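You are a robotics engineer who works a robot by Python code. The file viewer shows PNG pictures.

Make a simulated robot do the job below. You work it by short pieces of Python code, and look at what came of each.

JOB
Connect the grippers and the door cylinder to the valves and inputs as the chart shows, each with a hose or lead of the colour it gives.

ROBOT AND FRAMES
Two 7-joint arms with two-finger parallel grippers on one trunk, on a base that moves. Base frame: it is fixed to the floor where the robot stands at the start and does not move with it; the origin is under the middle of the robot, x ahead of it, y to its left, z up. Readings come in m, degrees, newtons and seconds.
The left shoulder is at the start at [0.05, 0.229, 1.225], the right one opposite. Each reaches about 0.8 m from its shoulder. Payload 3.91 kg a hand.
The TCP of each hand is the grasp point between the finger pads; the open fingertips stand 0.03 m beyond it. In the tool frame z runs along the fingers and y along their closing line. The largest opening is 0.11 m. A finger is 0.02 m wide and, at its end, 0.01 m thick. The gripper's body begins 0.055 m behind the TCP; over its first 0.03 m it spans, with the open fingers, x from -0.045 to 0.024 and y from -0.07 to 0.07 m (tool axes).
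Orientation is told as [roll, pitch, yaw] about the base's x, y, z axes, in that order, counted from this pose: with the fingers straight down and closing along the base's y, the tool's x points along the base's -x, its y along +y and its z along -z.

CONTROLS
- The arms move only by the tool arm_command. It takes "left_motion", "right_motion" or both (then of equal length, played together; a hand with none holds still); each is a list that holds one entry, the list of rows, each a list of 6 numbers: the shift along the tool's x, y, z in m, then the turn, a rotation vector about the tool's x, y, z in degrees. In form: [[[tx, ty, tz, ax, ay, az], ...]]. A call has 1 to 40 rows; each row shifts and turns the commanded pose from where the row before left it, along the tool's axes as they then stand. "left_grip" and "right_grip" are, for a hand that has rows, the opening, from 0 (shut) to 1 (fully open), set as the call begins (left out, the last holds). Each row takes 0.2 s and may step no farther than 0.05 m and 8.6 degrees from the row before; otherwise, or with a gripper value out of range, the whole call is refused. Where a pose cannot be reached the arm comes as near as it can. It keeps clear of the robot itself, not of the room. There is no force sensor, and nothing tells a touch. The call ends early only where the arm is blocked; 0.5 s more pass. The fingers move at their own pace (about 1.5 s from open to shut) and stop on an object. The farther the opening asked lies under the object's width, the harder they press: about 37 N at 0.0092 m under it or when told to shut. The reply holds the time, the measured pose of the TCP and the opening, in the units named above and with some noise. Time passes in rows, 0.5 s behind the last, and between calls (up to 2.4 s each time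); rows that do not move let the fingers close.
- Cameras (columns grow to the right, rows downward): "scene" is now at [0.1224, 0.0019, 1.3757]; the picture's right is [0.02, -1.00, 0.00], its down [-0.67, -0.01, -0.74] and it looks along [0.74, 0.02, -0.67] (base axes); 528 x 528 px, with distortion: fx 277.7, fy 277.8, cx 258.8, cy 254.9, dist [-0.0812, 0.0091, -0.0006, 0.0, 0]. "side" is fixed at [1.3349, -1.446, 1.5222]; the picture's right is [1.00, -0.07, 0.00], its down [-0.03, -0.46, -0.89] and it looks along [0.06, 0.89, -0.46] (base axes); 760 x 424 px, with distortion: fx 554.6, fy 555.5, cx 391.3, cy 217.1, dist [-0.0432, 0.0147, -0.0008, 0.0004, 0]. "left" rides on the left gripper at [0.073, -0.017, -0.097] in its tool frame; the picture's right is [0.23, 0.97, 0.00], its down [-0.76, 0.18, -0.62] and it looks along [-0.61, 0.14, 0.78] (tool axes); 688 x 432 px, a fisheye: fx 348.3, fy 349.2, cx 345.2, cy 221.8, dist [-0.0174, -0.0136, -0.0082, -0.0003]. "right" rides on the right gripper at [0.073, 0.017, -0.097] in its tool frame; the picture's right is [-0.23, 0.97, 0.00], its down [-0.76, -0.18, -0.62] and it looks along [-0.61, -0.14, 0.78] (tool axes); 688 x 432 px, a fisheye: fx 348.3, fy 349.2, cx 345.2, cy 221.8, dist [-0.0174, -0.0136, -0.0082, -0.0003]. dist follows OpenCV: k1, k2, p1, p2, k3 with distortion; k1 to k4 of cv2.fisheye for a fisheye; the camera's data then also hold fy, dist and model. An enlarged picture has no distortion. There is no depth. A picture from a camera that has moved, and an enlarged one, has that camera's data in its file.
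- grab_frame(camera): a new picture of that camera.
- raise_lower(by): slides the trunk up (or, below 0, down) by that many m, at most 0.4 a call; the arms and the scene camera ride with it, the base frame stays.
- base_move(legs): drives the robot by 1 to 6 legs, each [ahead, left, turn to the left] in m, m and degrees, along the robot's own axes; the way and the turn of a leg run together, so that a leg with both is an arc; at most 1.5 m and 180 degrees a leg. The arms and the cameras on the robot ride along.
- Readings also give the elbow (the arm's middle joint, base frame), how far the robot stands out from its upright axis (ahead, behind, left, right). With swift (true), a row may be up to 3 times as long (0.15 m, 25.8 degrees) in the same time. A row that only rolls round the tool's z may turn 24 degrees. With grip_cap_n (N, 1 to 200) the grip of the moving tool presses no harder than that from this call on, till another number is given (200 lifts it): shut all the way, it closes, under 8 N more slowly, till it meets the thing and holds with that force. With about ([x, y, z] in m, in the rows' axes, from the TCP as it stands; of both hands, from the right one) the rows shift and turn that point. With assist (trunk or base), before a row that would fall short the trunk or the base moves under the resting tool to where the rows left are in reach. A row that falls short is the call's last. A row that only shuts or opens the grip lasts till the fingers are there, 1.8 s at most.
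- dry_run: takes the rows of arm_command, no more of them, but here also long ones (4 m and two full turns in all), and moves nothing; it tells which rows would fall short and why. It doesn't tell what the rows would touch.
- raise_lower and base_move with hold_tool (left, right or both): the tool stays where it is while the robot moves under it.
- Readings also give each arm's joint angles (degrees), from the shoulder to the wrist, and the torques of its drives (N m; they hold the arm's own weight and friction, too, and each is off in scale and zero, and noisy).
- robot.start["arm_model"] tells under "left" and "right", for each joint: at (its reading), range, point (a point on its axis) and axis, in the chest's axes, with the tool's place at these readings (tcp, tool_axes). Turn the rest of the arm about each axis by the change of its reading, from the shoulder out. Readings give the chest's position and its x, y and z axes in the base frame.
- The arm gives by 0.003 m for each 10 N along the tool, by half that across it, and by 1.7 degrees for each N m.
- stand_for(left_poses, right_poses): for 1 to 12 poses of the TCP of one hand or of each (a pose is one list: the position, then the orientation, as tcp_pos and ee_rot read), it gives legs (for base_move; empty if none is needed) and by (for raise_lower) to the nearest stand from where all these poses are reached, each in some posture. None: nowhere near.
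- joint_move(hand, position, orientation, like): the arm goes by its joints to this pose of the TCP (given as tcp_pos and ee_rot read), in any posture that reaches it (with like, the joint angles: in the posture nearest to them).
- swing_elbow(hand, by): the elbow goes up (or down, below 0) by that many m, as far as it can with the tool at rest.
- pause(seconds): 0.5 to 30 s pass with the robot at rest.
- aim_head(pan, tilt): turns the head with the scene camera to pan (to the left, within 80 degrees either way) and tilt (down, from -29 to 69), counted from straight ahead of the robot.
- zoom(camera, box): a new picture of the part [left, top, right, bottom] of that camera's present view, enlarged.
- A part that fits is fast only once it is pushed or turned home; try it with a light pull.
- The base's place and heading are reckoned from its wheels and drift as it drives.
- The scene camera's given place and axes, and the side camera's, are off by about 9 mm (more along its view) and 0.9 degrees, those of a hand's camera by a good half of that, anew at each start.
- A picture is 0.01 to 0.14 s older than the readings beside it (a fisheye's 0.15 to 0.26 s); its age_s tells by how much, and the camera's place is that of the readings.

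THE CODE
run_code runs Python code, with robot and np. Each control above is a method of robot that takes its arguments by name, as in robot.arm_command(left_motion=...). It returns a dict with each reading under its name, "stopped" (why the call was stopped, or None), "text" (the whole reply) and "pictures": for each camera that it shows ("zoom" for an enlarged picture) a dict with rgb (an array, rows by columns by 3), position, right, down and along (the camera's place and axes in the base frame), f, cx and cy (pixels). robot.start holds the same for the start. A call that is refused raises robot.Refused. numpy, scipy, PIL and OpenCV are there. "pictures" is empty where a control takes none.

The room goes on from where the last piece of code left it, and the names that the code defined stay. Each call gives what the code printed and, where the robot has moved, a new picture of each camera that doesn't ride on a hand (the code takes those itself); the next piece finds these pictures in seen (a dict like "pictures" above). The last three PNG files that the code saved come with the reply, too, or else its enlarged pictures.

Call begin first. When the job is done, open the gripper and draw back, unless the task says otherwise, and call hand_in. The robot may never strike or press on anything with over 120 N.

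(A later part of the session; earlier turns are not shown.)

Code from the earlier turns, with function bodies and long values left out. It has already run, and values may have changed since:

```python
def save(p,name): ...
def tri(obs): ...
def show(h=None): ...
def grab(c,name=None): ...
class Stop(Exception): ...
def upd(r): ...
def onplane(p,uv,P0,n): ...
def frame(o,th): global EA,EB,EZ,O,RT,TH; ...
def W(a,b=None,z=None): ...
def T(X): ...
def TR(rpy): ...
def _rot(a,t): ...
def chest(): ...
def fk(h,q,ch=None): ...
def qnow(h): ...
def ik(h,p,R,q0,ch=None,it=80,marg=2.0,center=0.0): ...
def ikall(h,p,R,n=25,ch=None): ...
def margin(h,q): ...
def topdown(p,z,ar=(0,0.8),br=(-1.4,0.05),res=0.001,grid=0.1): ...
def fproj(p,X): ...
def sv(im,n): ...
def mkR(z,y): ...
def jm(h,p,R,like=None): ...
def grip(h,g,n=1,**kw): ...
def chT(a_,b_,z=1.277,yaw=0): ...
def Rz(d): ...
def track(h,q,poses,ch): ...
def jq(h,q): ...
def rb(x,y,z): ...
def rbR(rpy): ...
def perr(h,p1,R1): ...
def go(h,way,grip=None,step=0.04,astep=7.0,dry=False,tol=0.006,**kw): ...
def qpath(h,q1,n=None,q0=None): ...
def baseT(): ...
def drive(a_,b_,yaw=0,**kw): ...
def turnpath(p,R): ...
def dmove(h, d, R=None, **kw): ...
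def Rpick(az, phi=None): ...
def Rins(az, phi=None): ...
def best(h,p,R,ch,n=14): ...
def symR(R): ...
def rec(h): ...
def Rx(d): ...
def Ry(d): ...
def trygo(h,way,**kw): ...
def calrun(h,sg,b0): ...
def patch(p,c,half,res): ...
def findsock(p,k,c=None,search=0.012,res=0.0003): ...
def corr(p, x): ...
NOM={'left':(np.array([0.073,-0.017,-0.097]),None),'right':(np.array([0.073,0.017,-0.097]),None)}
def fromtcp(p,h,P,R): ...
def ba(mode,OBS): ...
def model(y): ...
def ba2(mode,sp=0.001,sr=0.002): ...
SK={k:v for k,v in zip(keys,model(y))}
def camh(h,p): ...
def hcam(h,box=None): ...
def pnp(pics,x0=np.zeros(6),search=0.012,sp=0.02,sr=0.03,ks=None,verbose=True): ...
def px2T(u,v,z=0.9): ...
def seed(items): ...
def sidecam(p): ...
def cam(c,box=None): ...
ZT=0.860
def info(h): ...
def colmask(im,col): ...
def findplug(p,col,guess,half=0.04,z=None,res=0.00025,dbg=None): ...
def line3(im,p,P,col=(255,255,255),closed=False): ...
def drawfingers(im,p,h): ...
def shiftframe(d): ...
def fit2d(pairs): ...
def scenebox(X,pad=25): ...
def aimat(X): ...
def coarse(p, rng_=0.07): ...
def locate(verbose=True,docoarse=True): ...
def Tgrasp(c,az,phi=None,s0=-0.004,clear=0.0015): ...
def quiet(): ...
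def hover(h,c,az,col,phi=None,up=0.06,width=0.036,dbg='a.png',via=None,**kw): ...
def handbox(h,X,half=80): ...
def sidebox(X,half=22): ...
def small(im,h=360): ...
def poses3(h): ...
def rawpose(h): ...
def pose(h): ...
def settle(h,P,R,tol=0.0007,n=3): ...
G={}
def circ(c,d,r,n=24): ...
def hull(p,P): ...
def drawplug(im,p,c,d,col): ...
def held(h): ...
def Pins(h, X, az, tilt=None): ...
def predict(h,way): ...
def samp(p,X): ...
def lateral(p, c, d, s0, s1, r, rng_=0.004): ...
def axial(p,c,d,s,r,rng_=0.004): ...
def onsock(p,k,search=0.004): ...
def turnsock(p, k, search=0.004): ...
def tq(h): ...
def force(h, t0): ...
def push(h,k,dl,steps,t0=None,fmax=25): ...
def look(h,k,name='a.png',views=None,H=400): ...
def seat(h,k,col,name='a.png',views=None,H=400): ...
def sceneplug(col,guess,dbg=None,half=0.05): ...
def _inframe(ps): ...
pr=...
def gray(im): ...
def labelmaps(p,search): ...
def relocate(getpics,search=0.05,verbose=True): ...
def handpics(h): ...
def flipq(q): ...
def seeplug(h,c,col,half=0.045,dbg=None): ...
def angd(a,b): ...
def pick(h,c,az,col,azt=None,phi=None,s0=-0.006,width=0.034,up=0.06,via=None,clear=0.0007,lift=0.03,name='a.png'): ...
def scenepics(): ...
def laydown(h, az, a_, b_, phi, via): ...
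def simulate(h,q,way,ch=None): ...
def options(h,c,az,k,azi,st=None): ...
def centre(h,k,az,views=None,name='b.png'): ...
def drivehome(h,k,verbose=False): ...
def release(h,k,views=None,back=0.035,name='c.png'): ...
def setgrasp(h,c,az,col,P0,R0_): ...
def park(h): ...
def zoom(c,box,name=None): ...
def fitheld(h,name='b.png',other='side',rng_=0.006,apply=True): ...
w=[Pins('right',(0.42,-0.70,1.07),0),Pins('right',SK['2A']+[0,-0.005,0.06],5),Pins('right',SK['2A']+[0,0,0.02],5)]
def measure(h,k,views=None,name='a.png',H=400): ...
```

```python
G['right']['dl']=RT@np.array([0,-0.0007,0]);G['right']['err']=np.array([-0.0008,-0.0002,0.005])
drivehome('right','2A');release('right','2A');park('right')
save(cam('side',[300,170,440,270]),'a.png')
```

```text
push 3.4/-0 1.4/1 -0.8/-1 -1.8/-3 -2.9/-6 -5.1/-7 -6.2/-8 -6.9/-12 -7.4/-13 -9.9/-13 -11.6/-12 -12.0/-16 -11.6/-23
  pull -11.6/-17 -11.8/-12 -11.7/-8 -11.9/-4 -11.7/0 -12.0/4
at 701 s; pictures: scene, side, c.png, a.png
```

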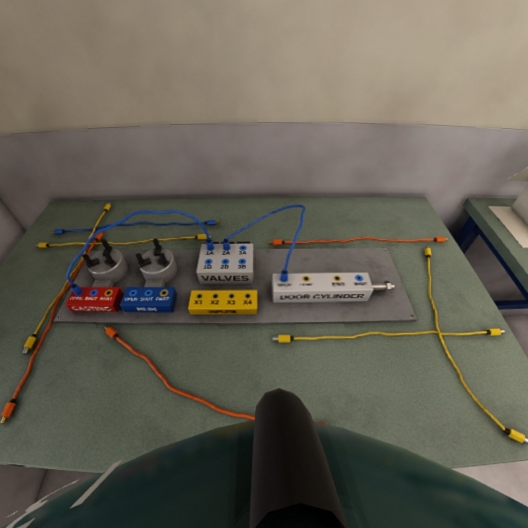

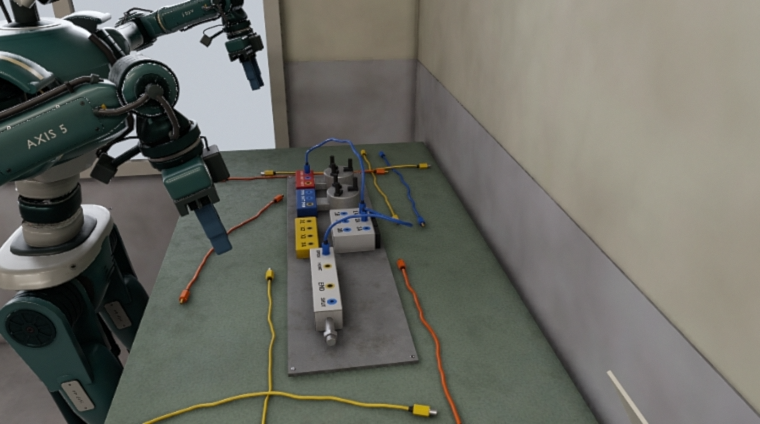

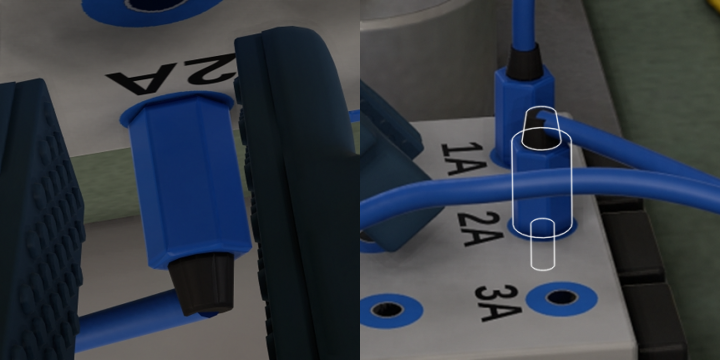

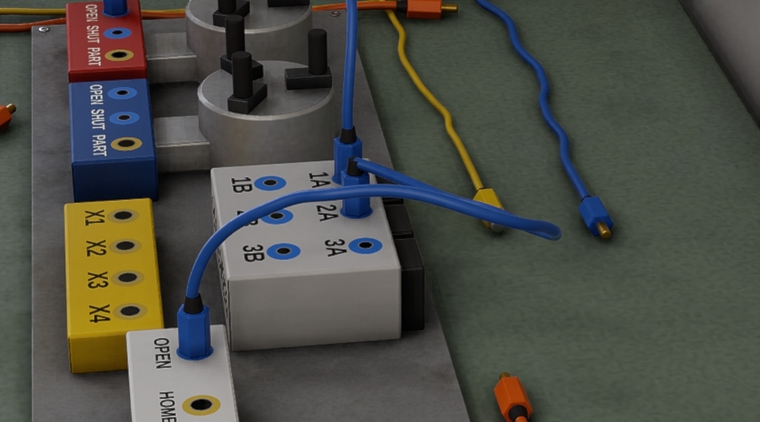

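```python
go('left',[(rb(0.42,0.28,1.18),chest()[1]@Rins(10,10))])
drive(-0.15,-0.48);upd(robot.aim_head(pan=15,tilt=45));relocate(scenepics,0.03)
p=cam('scene',[60,170,330,440]);sv(topdown(p,ZT+0.005,ar=(0.03,0.78),br=(-0.65,0.04),res=0.001),'a.png');info('left')
```

```text
base [-0.1497 -0.482  -0.6451]
coarse [ 7.323 -0.002  0.002  0.   ]
fine 19 labels [ 0.     -0.0003 -0.0758] median err 0.00012 base [-0.1485 -0.4847 -0.5692]
left T [ 0.2718 -0.2104  1.1776] z [ 0.17  0.03 -0.98] w 0.0216 q [116, 64, -104, 117, -84, 89, -118] elb [0.043 0.008 1.341]
at 706 s; pictures: scene, side, a.png
```

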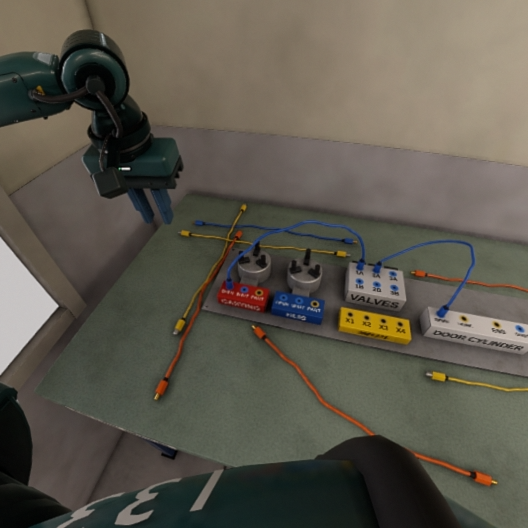

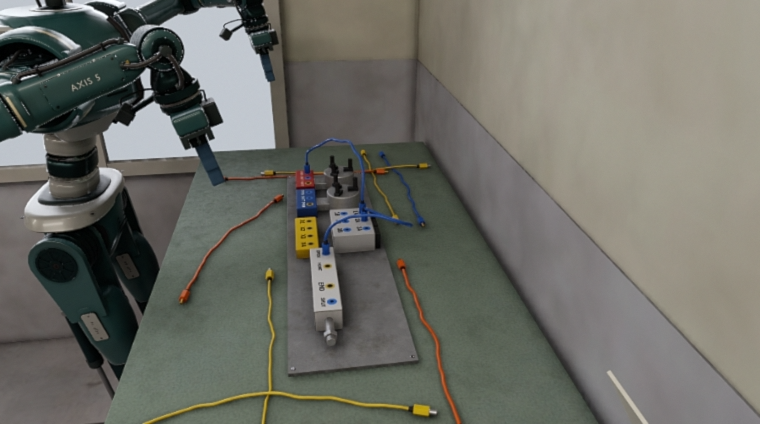

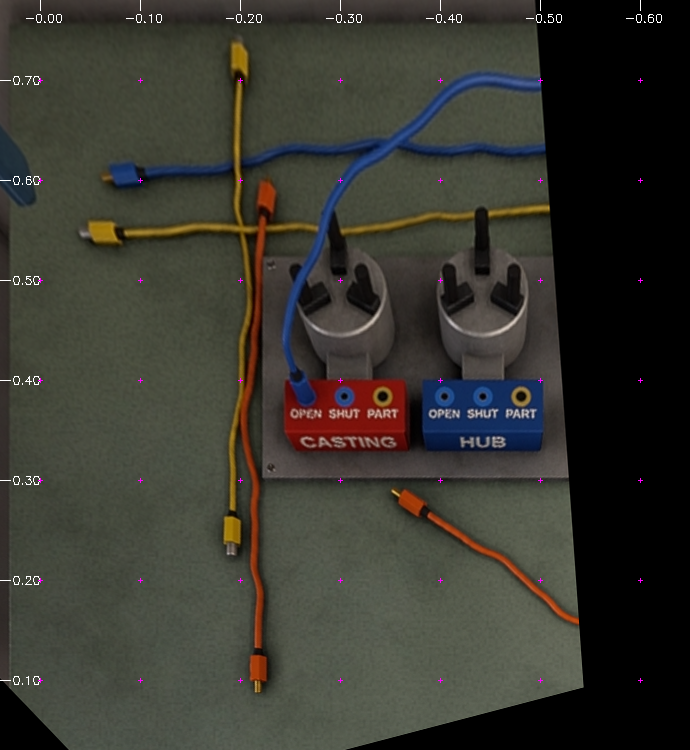

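```python
c,az,sc=sceneplug('orange',(0.28,-0.37));print(c,az,sc)
options('right',c,az,'CS',-10);options('right',c,az,'CS',-10,(-0.15,-0.40,1.277,0));options('left',c,az,'CS',-15);info('right');quiet()
```

```text
[ 0.276  -0.3717  0.867 ] 57.0 1.037919282913208
right 1 err 0.011 margin 2 pick [57, 17, -99, 95, -156, 39, 46] ins [60, -21, -96, 56, -162, 81, -81] elbow b -0.8 -0.59
right -1 err 0.148 margin 2 pick [61, 16, -104, 95, 23, -37, -128] ins [102, -21, -145, 90, 24, -42, -170] elbow b -0.8 -0.59
right 1 err 0.0 margin 7 pick [50, 33, -91, 104, -152, 37, 32] ins [86, -16, -129, 76, -131, 72, -55] elbow b -0.79 -0.53
right -1 err 0.136 margin 2 pick [58, 32, -101, 104, 24, -33, -136] ins [113, -21, -145, 101, 41, -45, -170] elbow b -0.79 -0.51
left 1 err 0.018 margin 2 pick [80, 6, -121, 96, -124, 102, 157] ins [1, 7, -4, 111, -162, 67, 170] elbow b -0.25 -0.12
left -1 err 0.0 margin 10 pick [78, 4, -125, 91, 56, -97, -21] ins [57, 53, -92, 112, 14, -50, 73] elbow b -0.26 -0.01
right T [ 0.2026 -0.8887  1.1817] z [ 0.25  0.06 -0.97] w 0.0214 q [91, 94, -73, 122, 96, -91, 14] elb [-0.11  -1.023  1.279]
at 706 s; pictures: none, as the robot has not moved
```

```python
def flip(h,p=None,R=None):
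    P0,R0_=pose(h);p=P0 if p is None else p;R=R0_ if R is None else R
    q,e=ik(h,p,R,flipq(qnow(h)));assert e<1e-3
    jm(h,p,R,q);info(h)
    if np.sign(qnow(h)[5])!=np.sign(q[5]): raise Stop('no flip')
go('left',[(W(0.22,-0.36,1.2),RT@Rins(0,10))]);flip('left')
pick('left',c,az,'orange',via=[(W(0.23,-0.40,1.08),RT@Rins(-70,0))])
w=[(W(0.27,-0.37,0.98),RT@Rpick(70,70)),Pins('left',(0.31,-0.335,0.98),-45),Pins('left',SK['CS']+[-0.005,0,0.035],-15)]
if trygo('left',w,step=0.012,astep=4):
    info('left');centre('left','CS',-15)
```

```text
left T [ 0.221  -0.3611  1.199 ] z [ 0.17 -0.   -0.99] w 0.0216 q [115, 42, -94, 123, 102, -89, 82] elb [ 0.126 -0.068  1.379]
plug [ 0.278  -0.3722] 55.0 1.1
off mm [-0.6  0.3 -0.1] width 0.0145
left T [ 0.2658 -0.3886  0.9189] z [ 0.39  0.59 -0.71] w 0.0144 q [85, 2, -128, 96, 62, -96, -20] elb [ 0.213 -0.264  1.236]
left T [ 0.3326 -0.3096  0.9755] z [ 0.68 -0.18 -0.71] w 0.0145 q [59, 56, -87, 119, 22, -55, 68] elb [ 0.071 -0.009  1.177]
  left port [-0.1 -1.   0.2];  side port [-0.1 -0.  -0.1]; lat 0.5 (0.274) lat -1.6 (0.092) | shift [-1.5 -0.3 -1.8] tip-port [-1.2  0.1  2.8]
  left port [-0.  -0.9  0.3];  side port [-0.1 -0.  -0.1]; lat 0.4 (0.246) lat -1.6 (0.091) | shift [-1.6 -0.2 -1.6] tip-port [-0.1 -0.4  4.4]
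at 735 s; pictures: scene, side, a.png, b.png
```

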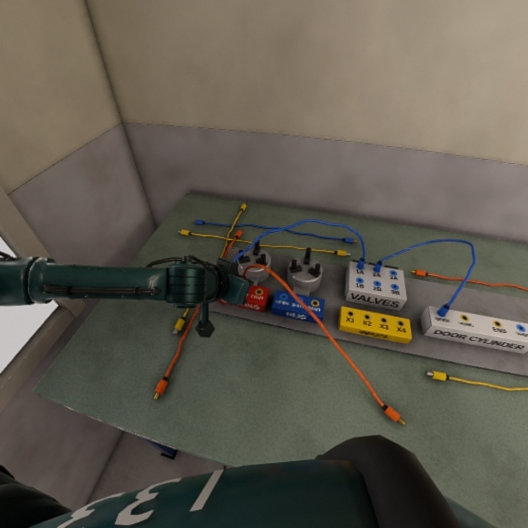

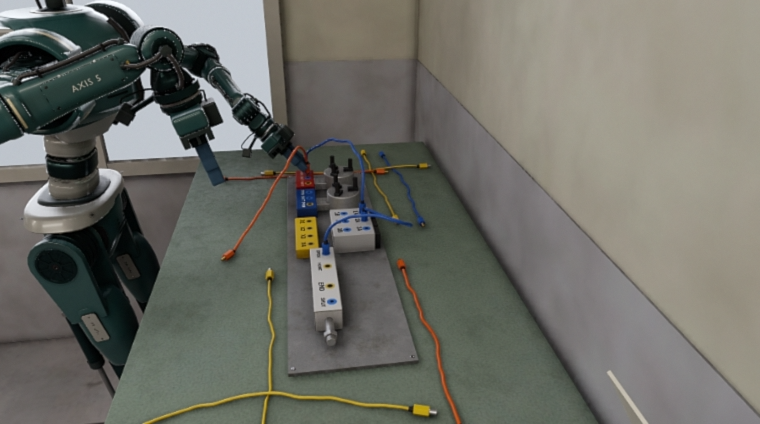

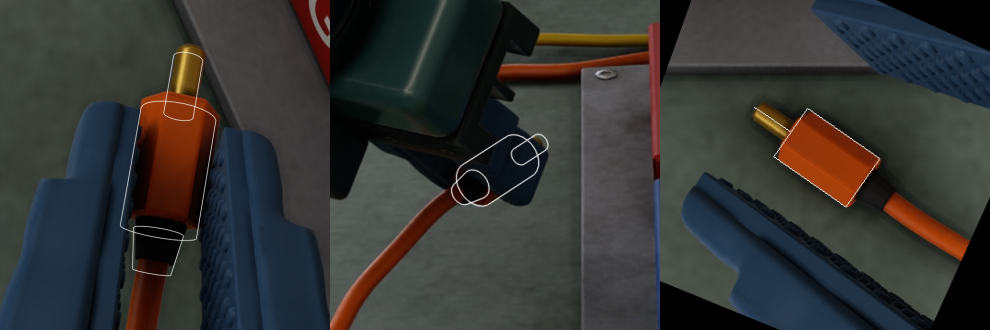

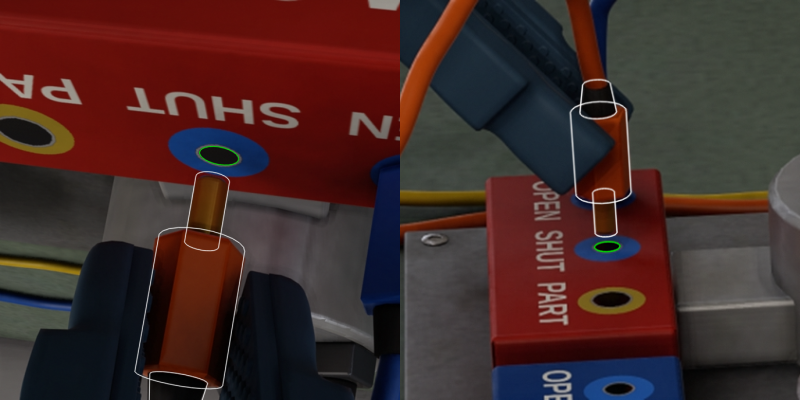

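```python
drivehome('left','CS');release('left','CS')
go('left',[(W(0.25,-0.25,1.15),RT@Rins(-15,15))]);info('left')
c,az,sc=sceneplug('orange',(0.17,-0.67),dbg='a.png');print(c,az,sc)
options('left',c,az,'1B',10);options('left',c,az,'1B',10,(-0.16,-0.62,1.277,0));
```

```text
push 3.0/1 0.7/0 -1.7/1 -3.2/-2 -3.0/-3 -5.8/-5 -6.5/-6 -6.5/-8 -7.6/-11 -10.4/-11 -12.8/-10 -13.2/-14 -13.2/-16 -12.9/-19
  pull -13.3/-16 -13.2/-14 -12.7/-10 -12.8/-5 -12.6/-2 -12.9/2 -13.2/3 -13.0/3 -12.8/5
left T [ 0.25   -0.2491  1.1496] z [ 0.26 -0.07 -0.96] w 0.0219 q [87, 66, -74, 128, 86, -91, 47] elb [0.049 0.02  1.271]
[ 0.17   -0.6485  0.867 ] -124.0 1.1087299585342407
left 1 err 0.0 margin 7 pick [58, 6, -94, 75, -77, 51, -69] ins [85, -16, -127, 60, -126, 63, -69] elbow b -0.36 -0.23
left -1 err 0.0 margin 8 pick [56, 6, -91, 75, 100, -53, 111] ins [84, -15, -124, 60, 51, -65, 109] elbow b -0.36 -0.23
left 1 err 0.0 margin 22 pick [58, 27, -94, 89, -73, 54, -79] ins [85, 9, -121, 82, -142, 64, -69] elbow b -0.36 -0.25
left -1 err 0.0 margin 22 pick [61, 27, -98, 89, 111, -52, 100] ins [88, 7, -125, 82, 40, -62, 114] elbow b -0.37 -0.25
at 755 s; pictures: scene, side, c.png, a.png
```

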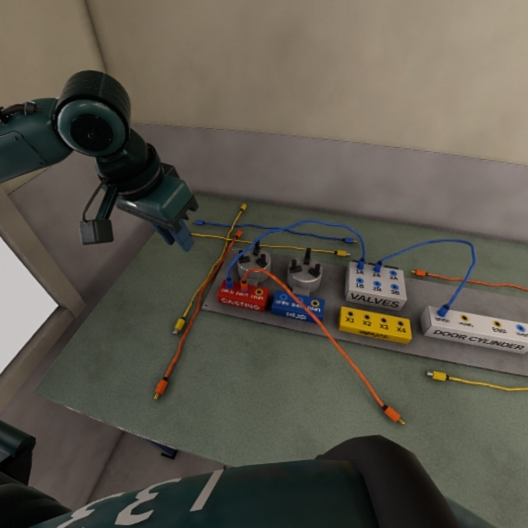

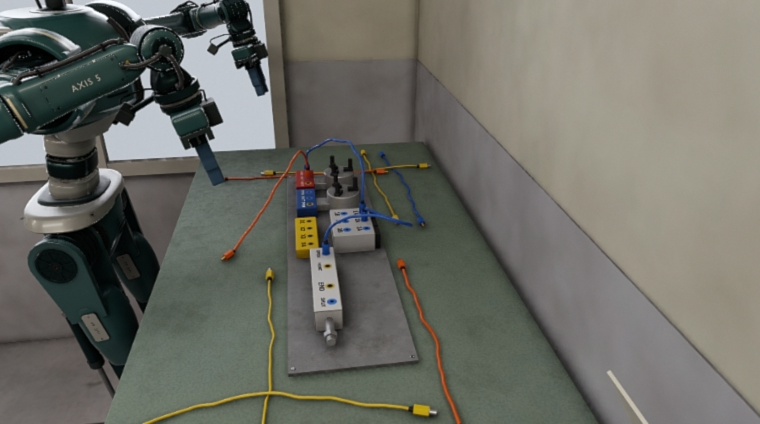

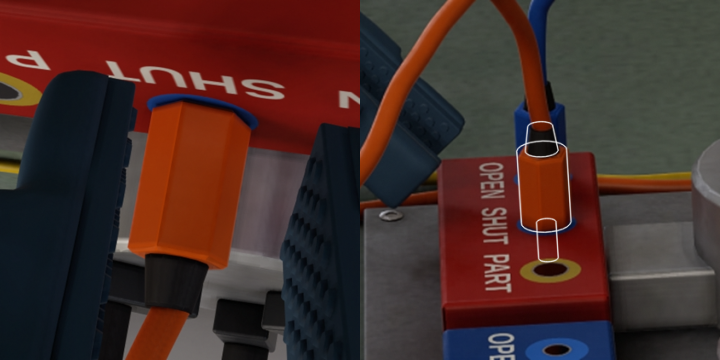

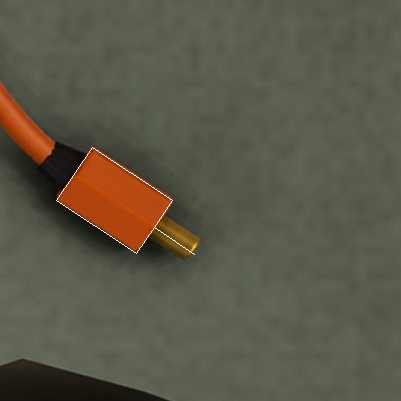

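```python
drive(-0.16,-0.60);upd(robot.aim_head(pan=0,tilt=45));relocate(scenepics,0.03)
pick('left',c,az,'orange',via=[(W(0.21,-0.58,1.12),RT@Rins(45,0))])
w=[(W(0.22,-0.60,1.02),RT@Rpick(-130,65)),Pins('left',(0.34,-0.57,1.07),20),Pins('left',(0.41,-0.57,1.03),5),Pins('left',SK['1B']+[-0.003,0,0.035],0)]
if trygo('left',w,step=0.012,astep=4):
    info('left');centre('left','1B',0)
```

```text
base [-0.1604 -0.6048 -0.4692]
coarse [ 7.395  0.001 -0.002  0.   ]
fine 19 labels [-0.0002 -0.0003  0.0814] median err 0.00015 base [-0.1613 -0.6025 -0.5506]
plug [ 0.1698 -0.6493] -123.0 1.1
off mm [ 0.1  0.1 -0.5] width 0.0144
left T [ 0.181  -0.6306  0.9173] z [-0.39 -0.59 -0.71] w 0.0144 q [49, 26, -77, 92, 96, -65, 110] elb [ 0.112 -0.259  1.092]
left T [ 0.4139 -0.5736  0.9935] z [ 0.71  0.   -0.7 ] w 0.0144 q [86, 16, -111, 90, 36, -65, 96] elb [ 0.194 -0.314  1.241]
  left port [ 0.2 -1.6  0.1];  side port [-0.1 -0.  -0. ]; lat 1.2 (0.213) lat -0.3 (0.117) | shift [-0.4 -1.3 -0.3] tip-port [-0.5 -1.6  4.8]
  left port [ 0.2 -1.6  0.1];  side port [-0.2 -0.  -0.1]; lat 1.5 (0.197) lat -0.2 (0.111) | shift [-0.3 -1.5 -0.4] tip-port [0.5 0.1 4. ]
at 780 s; pictures: scene, side, a.png, b.png
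```

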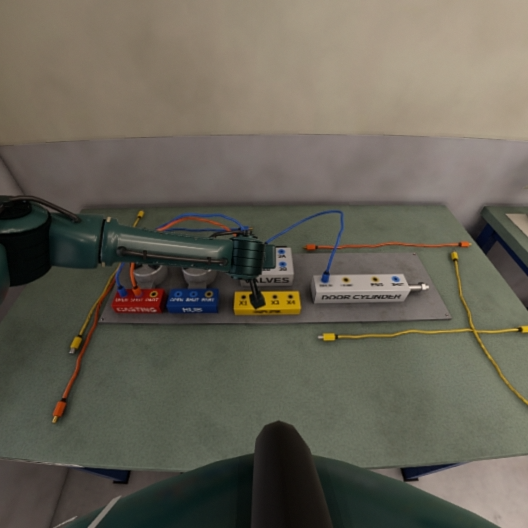

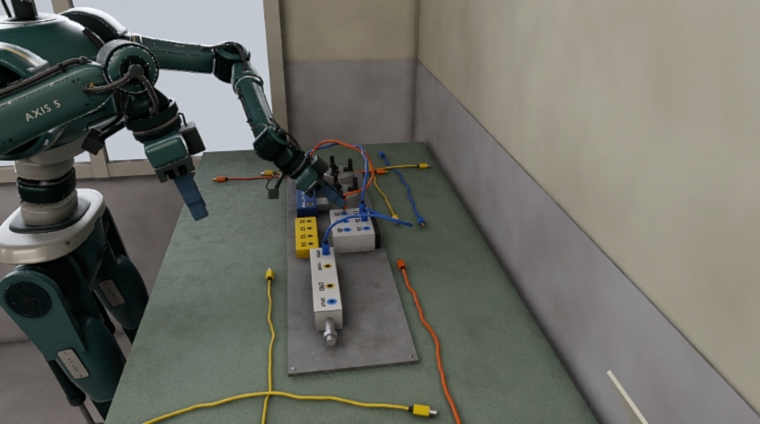

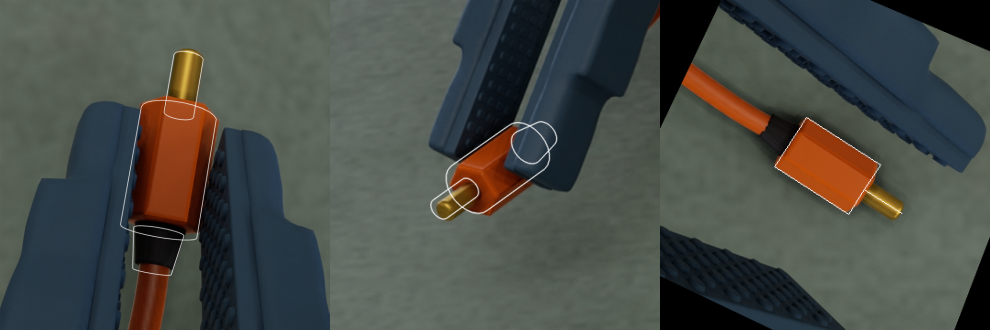

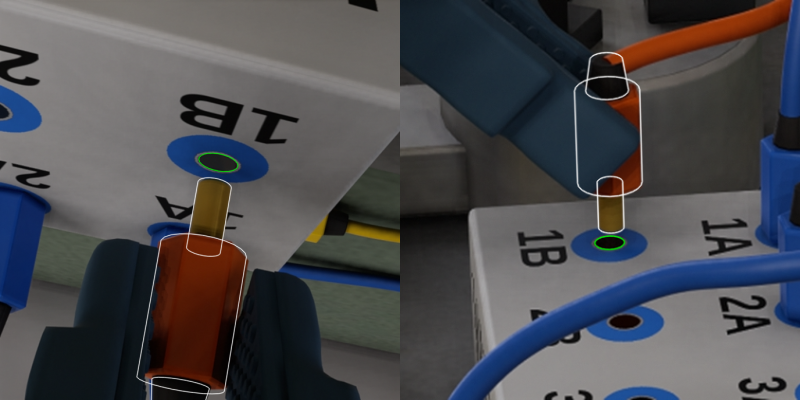

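```python
drivehome('left','1B');release('left','1B')
go('left',[(rb(0.42,0.30,1.18),chest()[1]@Rins(0,12))]);info('left')
save(cam('side',[270,120,440,250]),'a.png')
```

```text
push 3.3/0 0.4/-0 -2.3/-2 -3.1/-4 -5.4/-3 -5.7/-5 -5.5/-7 -6.3/-8 -7.0/-10 -9.9/-10 -11.0/-10 -12.5/-15 -12.3/-18
  pull -12.2/-13 -12.7/-10 -12.6/-7 -12.7/-3 -12.9/-2 -12.3/0 -11.7/4
left T [ 0.2625 -0.3072  1.182 ] z [ 0.21  0.   -0.98] w 0.0215 q [109, 68, -94, 117, 93, -91, 48] elb [ 0.021 -0.094  1.319]
at 800 s; pictures: scene, side, c.png, a.png
```

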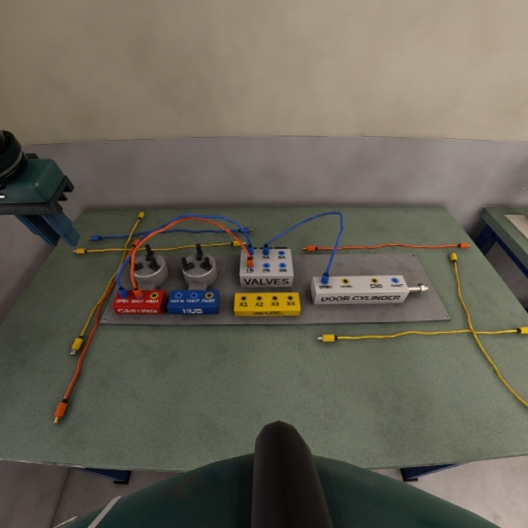

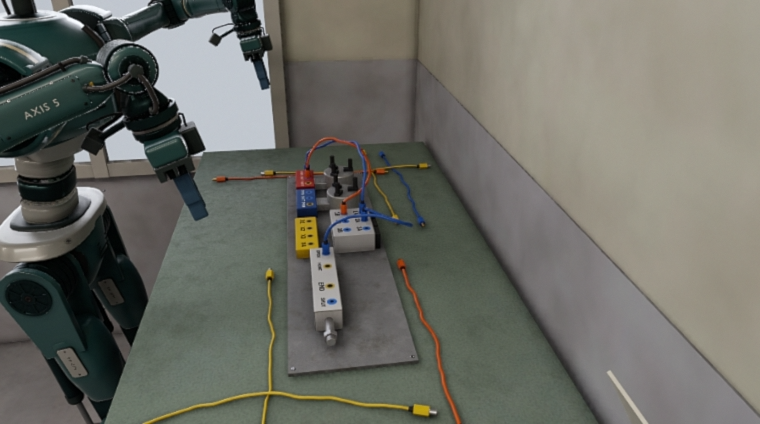

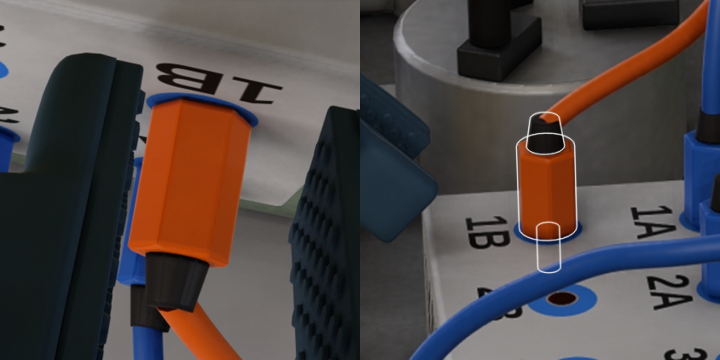

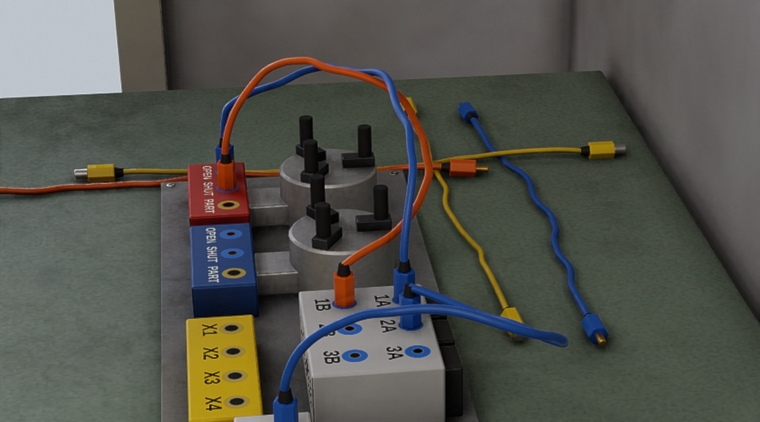

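```python
drive(-0.12,-0.44);upd(robot.aim_head(pan=5,tilt=48));relocate(scenepics,0.03)
c,az,sc=sceneplug('yellow',(0.2475,-0.192));print(c,az,sc)
pick('left',c,179,'yellow',azt=-173,phi=50,s0=-0.003,width=0.025,lift=0.02)
w=[(W(0.30,-0.17,1.02),RT@Rins(5,0)),(W(0.42,-0.18,1.16),RT@Rins(0,30)),(W(0.56,-0.19,1.30),RT@Rins(0,45))]
pr=predict('left',w);print('elbow b max',pr[:,9].max())
if pr[:,9].max()<0.08: trygo('left',w,step=0.02,astep=4)
upd(robot.pause(seconds=2));info('left')
```

```text
base [-0.1227 -0.438  -0.3506]
coarse [7.249 0.001 0.002 0.   ]
fine 19 labels [-0.0003 -0.0003 -0.114 ] median err 0.00012 base [-0.1237 -0.4398 -0.2367]
[ 0.2485 -0.1938  0.867 ] 178.0 1.025688886642456
plug [ 0.2475 -0.1923] 179.0 1.11
off mm [ 1.5 -2.5  3. ] width 0.015
ERR (np.float64(0.012443675837589315), np.float64(1.1656576158013048))
left [1.1258 0.064  0.9023] [ 0.7 39.4 10.9] w 0.015 q [74.5, 40.2, -108.8, 76.7, 111.7, -89.0, 39.8] elb [1.0287, 0.2228, 1.204]
base [0.7599, -0.2067, 3.5] chest z 1.2745 t 811.2
Traceback (most recent call last):
  File "code126", line 4, in <module>
    pick('left',c,179,'yellow',azt=-173,phi=50,s0=-0.003,width=0.025,lift=0.02)
    ~~~~^^^^^^^^^^^^^^^^^^^^^^^^^^^^^^^^^^^^^^^^^^^^^^^^^^^^^^^^^^^^^^^^^^^^^^^
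  File "code84", line 23, in pick
    if lift: go(h,[(P0+[0,0,lift],R0_)],step=0.01)
             ~~^^^^^^^^^^^^^^^^^^^^^^^^^^^^^^^^^^^
  File "code28", line 17, in go
    if e[0]>tol or e[1]>3: print('ERR',e);show(h);raise Stop('off')
                                                  ^^^^^^^^^^^^^^^^^
Stop: off
at 811 s; pictures: scene, side, d.png
```

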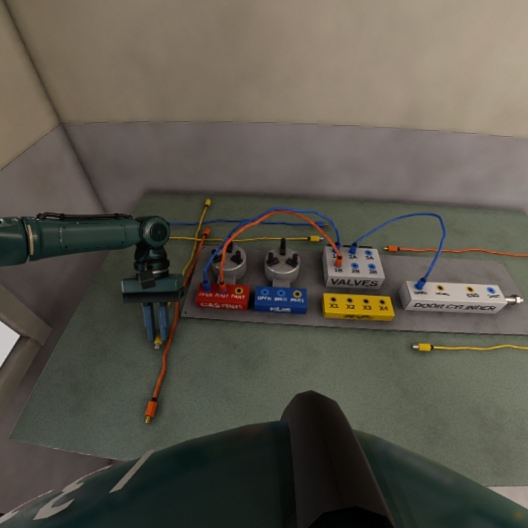

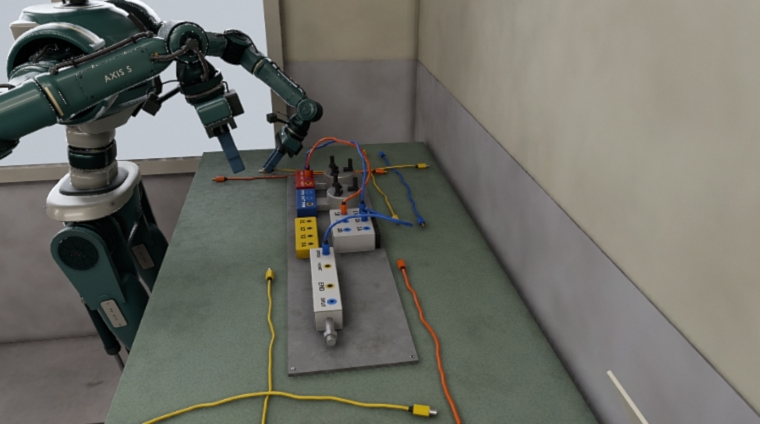

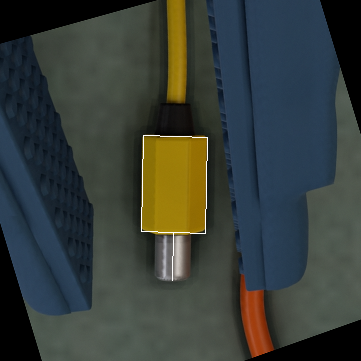

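```python
dmove('left',[0,0,0.015]);upd(robot.pause(seconds=0.5));cw,dw=held('left');ims=[]
for p in (cam('left',handbox('left',cw,100)),cam('side',sidebox(cw,20))):
    im=p['rgb'].copy();drawplug(im,p,cw,dw,'yellow');ims.append(small(im,380))
sv(np.hstack(ims),'a.png');info('left')
```

```text
left T [ 0.2596 -0.1927  0.9171] z [-0.63 -0.06 -0.77] w 0.015 q [76, 41, -108, 79, 112, -90, 41] elb [ 0.172 -0.023  1.21 ]
at 813 s; pictures: scene, side, a.png
```

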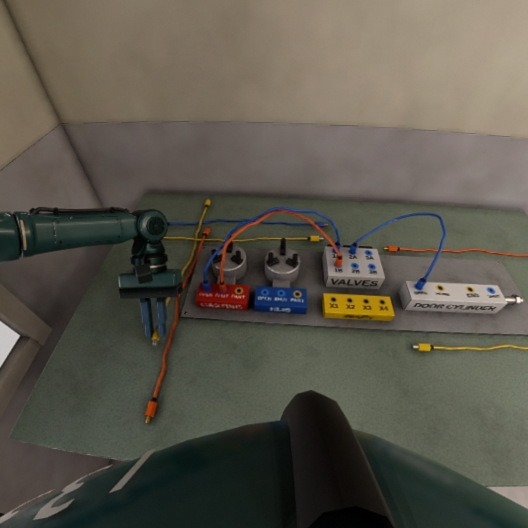

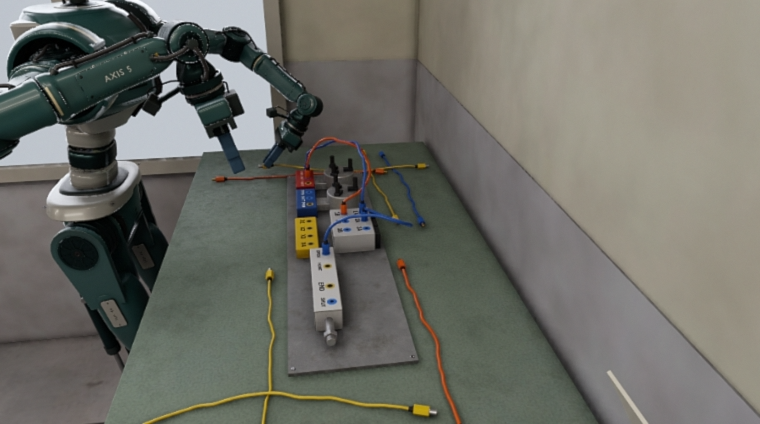

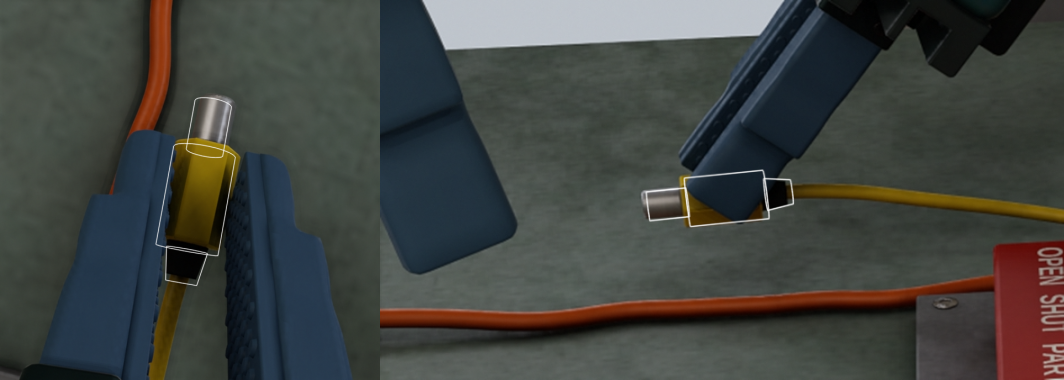

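```python
def settle(h,P,R,tol=0.0007,n=3):
    for i in range(n):
        e=perr(h,P,R)
        if e[0]<tol and e[1]<0.7: break
        p0=pose(h)[0];go(h,[(P,R)],tol=0.01);p1=pose(h)[0]
        if p0[2]-P[2]>0.002 and p1[2]-P[2]>0.002:
            print('something under the fingers');dmove(h,[0,0,(p0[2]-P[2])*1.5]);break
    return perr(h,P,R)
w=[(W(0.30,-0.17,1.02),RT@Rins(5,0)),(W(0.42,-0.18,1.16),RT@Rins(0,30)),(W(0.55,-0.19,1.30),RT@Rins(0,48))]
pr=predict('left',w);print('elbow b max',pr[:,9].max())
if pr[:,9].max()<0.08: trygo('left',w,step=0.02,astep=4)
upd(robot.pause(seconds=2));info('left')
```

```text
elbow b max 0.04830444015337284
left T [ 0.549  -0.1868  1.3008] z [ 0.74  0.01 -0.67] w 0.015 q [109, 41, -93, 78, 72, -65, 42] elb [ 0.163 -0.022  1.357]
at 821 s; pictures: scene, side
```

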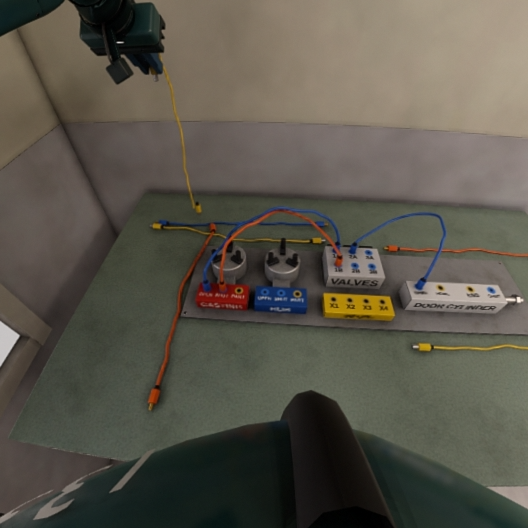

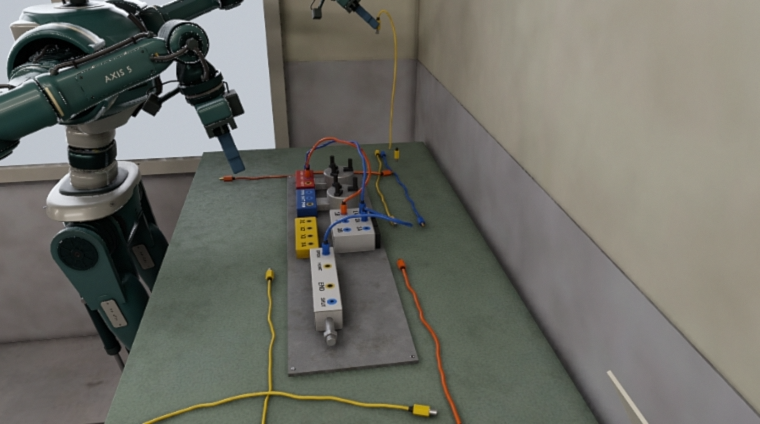

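```python
go('left',[(W(0.52,-0.15,1.37),RT@Rins(0,48))],step=0.01);upd(robot.pause(seconds=2))
drive(-0.40,-0.46);info('left')
w=[(W(0.14,-0.20,1.37),RT@Rins(-40,48))]
pr=predict('left',w);print('elbow b max',pr[:,9].max())
if pr[:,9].max()<0.08: trygo('left',w,step=0.01,astep=3)
drive(-0.33,-0.72);info('left')
trygo('left',[(W(0.10,-0.66,1.33),RT@Rins(-85,50))],step=0.01,astep=3);upd(robot.pause(seconds=4));info('left')
upd(robot.aim_head(pan=5,tilt=42));relocate(scenepics,0.03);quiet()
```

```text
base [-0.4008 -0.4542 -0.7367]
left T [ 0.2414 -0.1688  1.3692] z [ 0.74 -0.   -0.67] w 0.015 q [116, 45, -90, 76, 78, -72, 34] elb [-0.135 -0.028  1.379]
elbow b max 0.029036428857237822
base [-0.3278 -0.7252 -0.0367]
left T [ 0.2074 -0.4653  1.3689] z [ 0.58 -0.47 -0.67] w 0.015 q [113, 60, -80, 91, 106, -71, -3] elb [-0.124 -0.241  1.342]
left T [ 0.1018 -0.6587  1.3301] z [ 0.07 -0.76 -0.64] w 0.015 q [102, 47, -72, 103, 125, -67, -24] elb [-0.06  -0.286  1.328]
coarse [ 7.159 -0.004 -0.004  0.   ]
fine 18 labels [ 0.     -0.0004  0.0396] median err 0.00018 base [-0.3245 -0.7206 -0.0763]
at 847 s; pictures: scene, side
```

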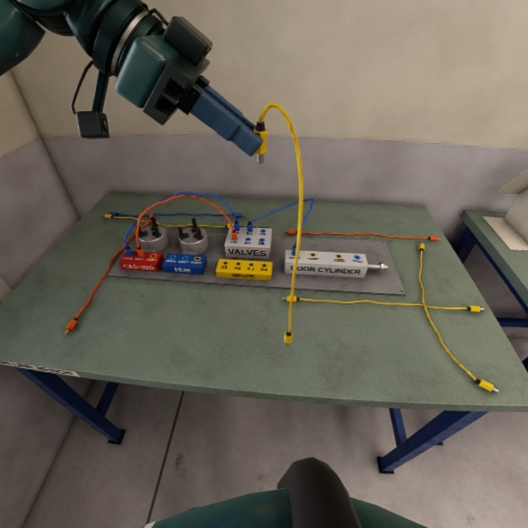

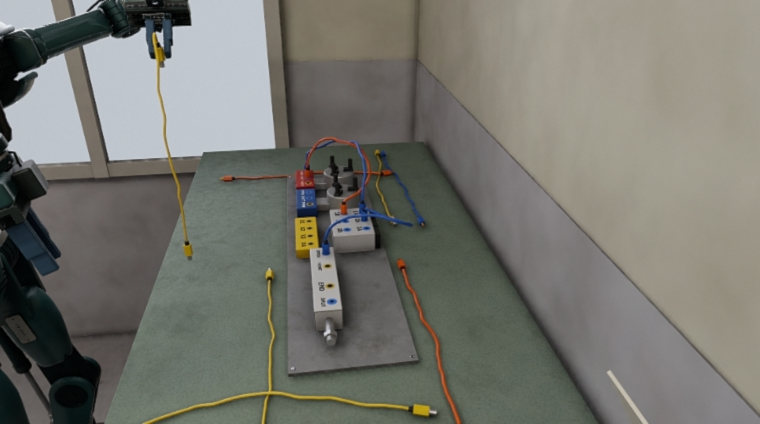

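```python
X,e=tri([(cam('scene'),(288,345)),(cam('side'),(189,260))]);X=T(X);hp=T(pose('left')[0]);print(X,e,hp)
d=hp-X;t0_=np.array([0.09,-0.81,ZT])+d
go('left',[(W(t0_+[0,0,0.015]),RT@Rins(-88,50))],step=0.008,astep=3);upd(robot.pause(seconds=2))
w=[(W(t0_+[0,0.06,-0.025]),RT@Rins(-90,45)),(W(0.092,-0.52,1.15),RT@Rins(-90,20)),(W(0.09,-0.41,1.03),RT@Rpick(90,75)),(W(0.09,-0.36,0.95),RT@Rpick(90,55))]
laydown('left',90,0.09,-0.315,50,w);go('left',[(W(0.15,-0.35,1.15),RT@Rins(-20,5))]);info('left')
p=cam('scene',[40,170,300,350]);sv(topdown(p,ZT+0.005,ar=(0.03,0.78),br=(-0.65,0.04),res=0.001),'a.png')
```

```text
[ 0.1058 -0.7351  0.9129] [0.0004062438189531929, 0.0004062438189530501] [ 0.1052 -0.6546  1.3301]
left T [ 0.1493 -0.3518  1.1519] z [ 0.08 -0.03 -1.  ] w 0.0299 q [100, 66, -91, 94, 94, -94, 9] elb [-0.134 -0.221  1.297]
at 865 s; pictures: scene, side, a.png
```

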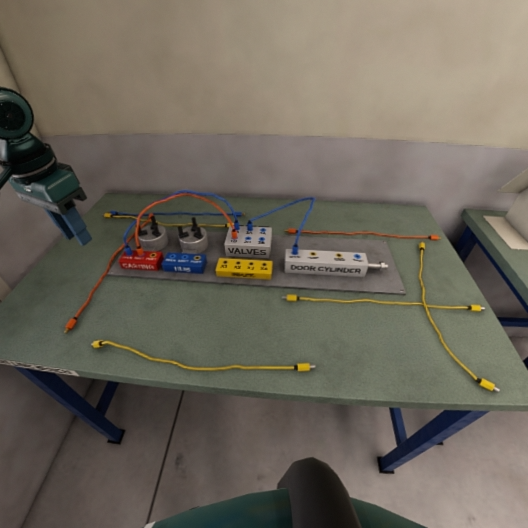

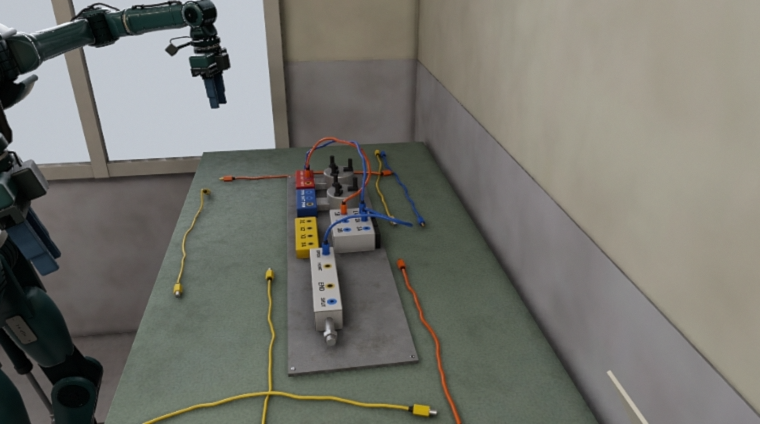

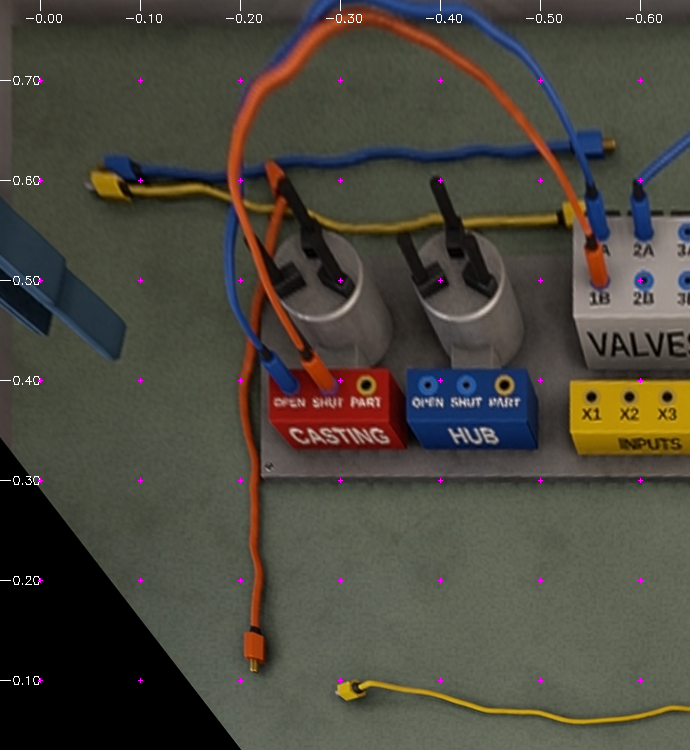

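```python
go('left',[(rb(0.42,0.22,1.18),chest()[1]@Rins(0,10))])
drive(-0.11,-0.42);upd(robot.aim_head(pan=5,tilt=48));relocate(scenepics,0.03)
trygo('left',[(W(0.45,-0.11,1.10),RT@Rins(0,5))]);upd(robot.pause(seconds=0.5));info('left')
p=cam('left',handbox('left',W(0.58,-0.15,ZT),150));sv(topdown(p,ZT+0.005,ar=(0.48,0.70),br=(-0.32,0.0),res=0.0004,grid=0.05),'a.png')
```

```text
base [-0.1104 -0.4141  0.1237]
coarse [7.287 0.005 0.006 0.   ]
fine 19 labels [ 0.0002  0.     -0.0895] median err 0.0001 base [-0.1156 -0.4214  0.2132]
left T [ 0.45   -0.1077  1.0981] z [ 0.09 -0.   -1.  ] w 0.0299 q [94, 47, -93, 76, 90, -86, 29] elb [0.163 0.021 1.285]
at 872 s; pictures: scene, side, a.png
```

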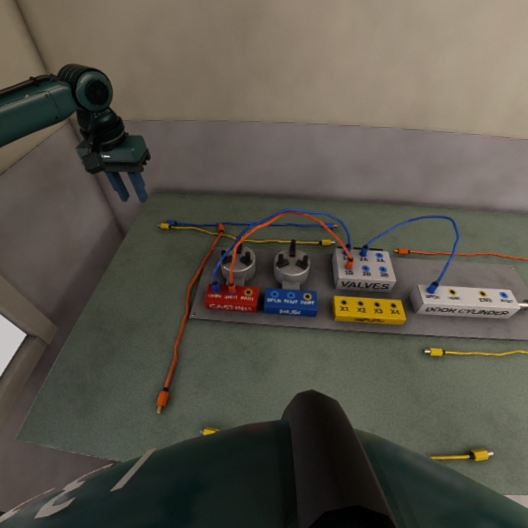

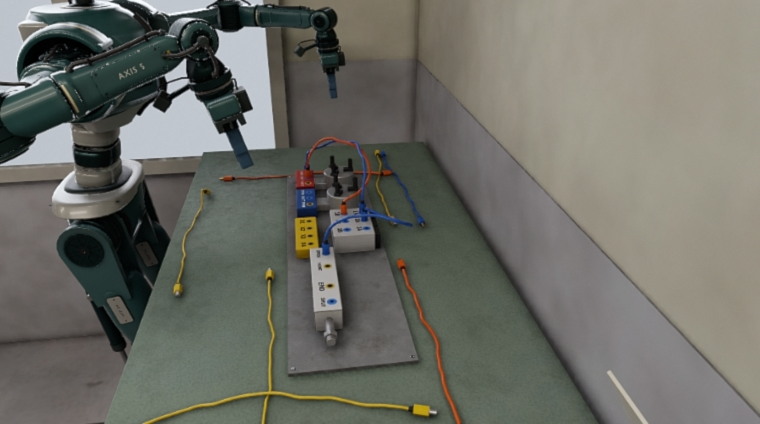

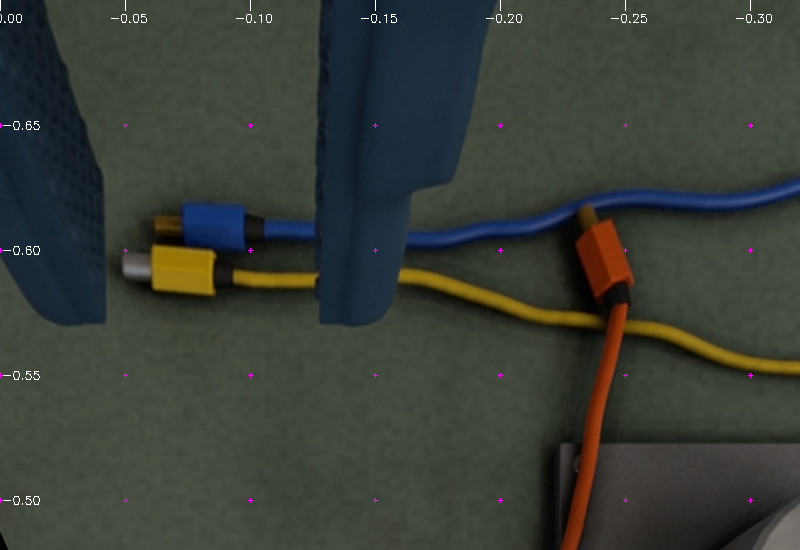

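```python
go('left',[(W(0.45,-0.125,1.18),RT@Rins(0,20))],grip=0);upd(robot.raise_lower(by=-0.12));drive(-0.095,-0.40)
upd(robot.aim_head(pan=0,tilt=40));relocate(scenepics,0.02);info('left');info('right')
Rr_=Rins(0,25);edge=lambda a_,b_,z: W(np.array([a_,b_,ZT+z])-Rr_@[0.01,0,0.03])
trygo('left',[(edge(0.595,-0.125,0.03),RT@Rr_)],step=0.02);upd(robot.pause(seconds=0.5));info('left')
p=cam('left',handbox('left',W(0.595,-0.11,ZT),120));sv(topdown(p,ZT+0.003,ar=(0.55,0.65),br=(-0.2,-0.04),res=0.00025,grid=0.01),'a.png')
```

```text
base [-0.0951 -0.4013  0.0132]
coarse [6.864 0.001 0.    0.   ]
fine 18 labels [-0.0006 -0.0003  0.0163] median err 0.00015 base [-0.0952 -0.4013 -0.003 ]
left T [ 0.471  -0.1024  1.0592] z [ 0.34 -0.   -0.94] w 0.0 q [101, 52, -90, 89, 85, -82, 37] elb [0.159 0.062 1.194]
right T [ 0.2646 -0.8027  1.0621] z [ 0.26  0.07 -0.96] w 0.0214 q [91, 93, -73, 122, 96, -91, 14] elb [-0.043 -0.938  1.159]
left T [ 0.5912 -0.125   0.9199] z [ 0.42  0.   -0.91] w 0.0 q [86, 32, -94, 55, 79, -60, 27] elb [ 0.228 -0.029  1.13 ]
at 880 s; pictures: scene, side, a.png
```

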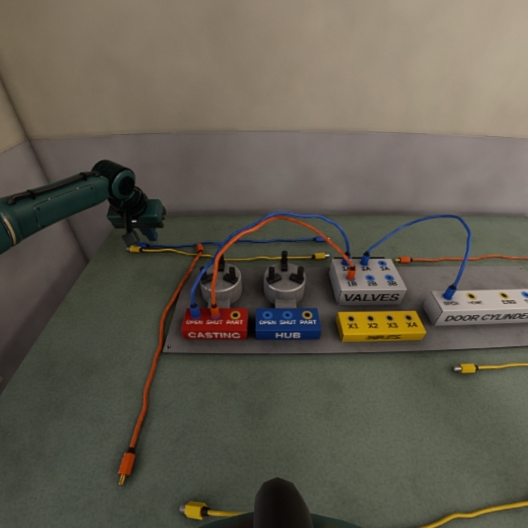

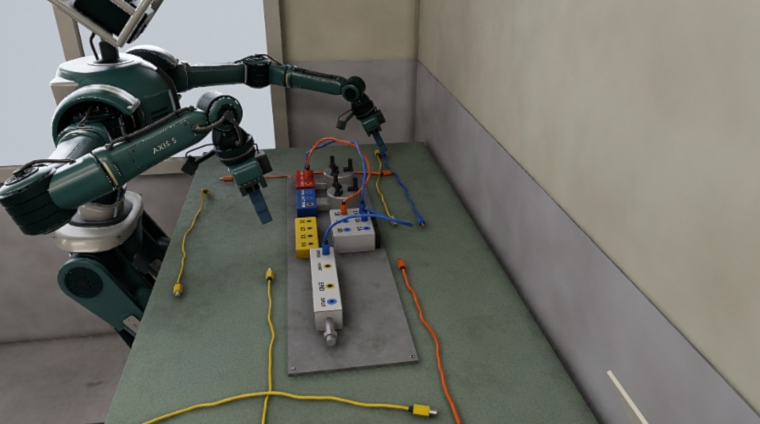

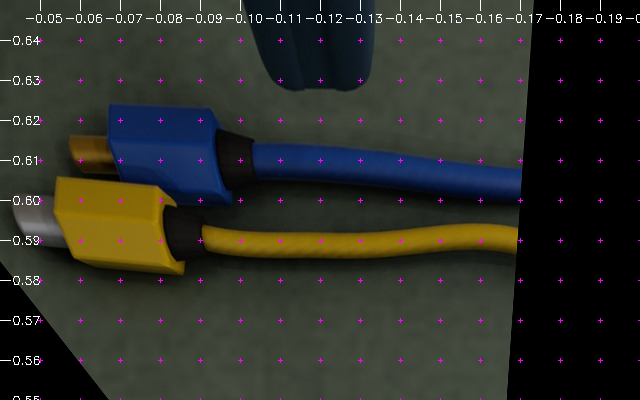

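```python
go('left',[(edge(0.596,-0.122,0.010),RT@Rr_)],step=0.01);go('left',[(edge(0.596,-0.122,0.0015),RT@Rr_)],step=0.005);print(T(pose('left')[0])+Rr_@[0.01,0,0.03])
go('left',[(edge(0.525,-0.112,0.0015),RT@Rr_)],step=0.008)
go('left',[(edge(0.535,-0.112,0.002),RT@Rr_),(edge(0.55,-0.112,0.05),RT@Rr_),(W(0.5,-0.11,1.07),RT@Rins(0,5))],step=0.015,grip=0.5);upd(robot.pause(seconds=0.5));info('left')
p=cam('left',handbox('left',W(0.58,-0.15,ZT),150));sv(topdown(p,ZT+0.005,ar=(0.48,0.70),br=(-0.32,0.0),res=0.0005,grid=0.05),'a.png')
```

```text
[ 0.5955 -0.1227  0.8626]
left T [ 0.4988 -0.1101  1.0702] z [ 0.09 -0.   -1.  ] w 0.0554 q [102, 38, -91, 63, 94, -95, 26] elb [ 0.209 -0.     1.204]
at 888 s; pictures: scene, side, a.png
```

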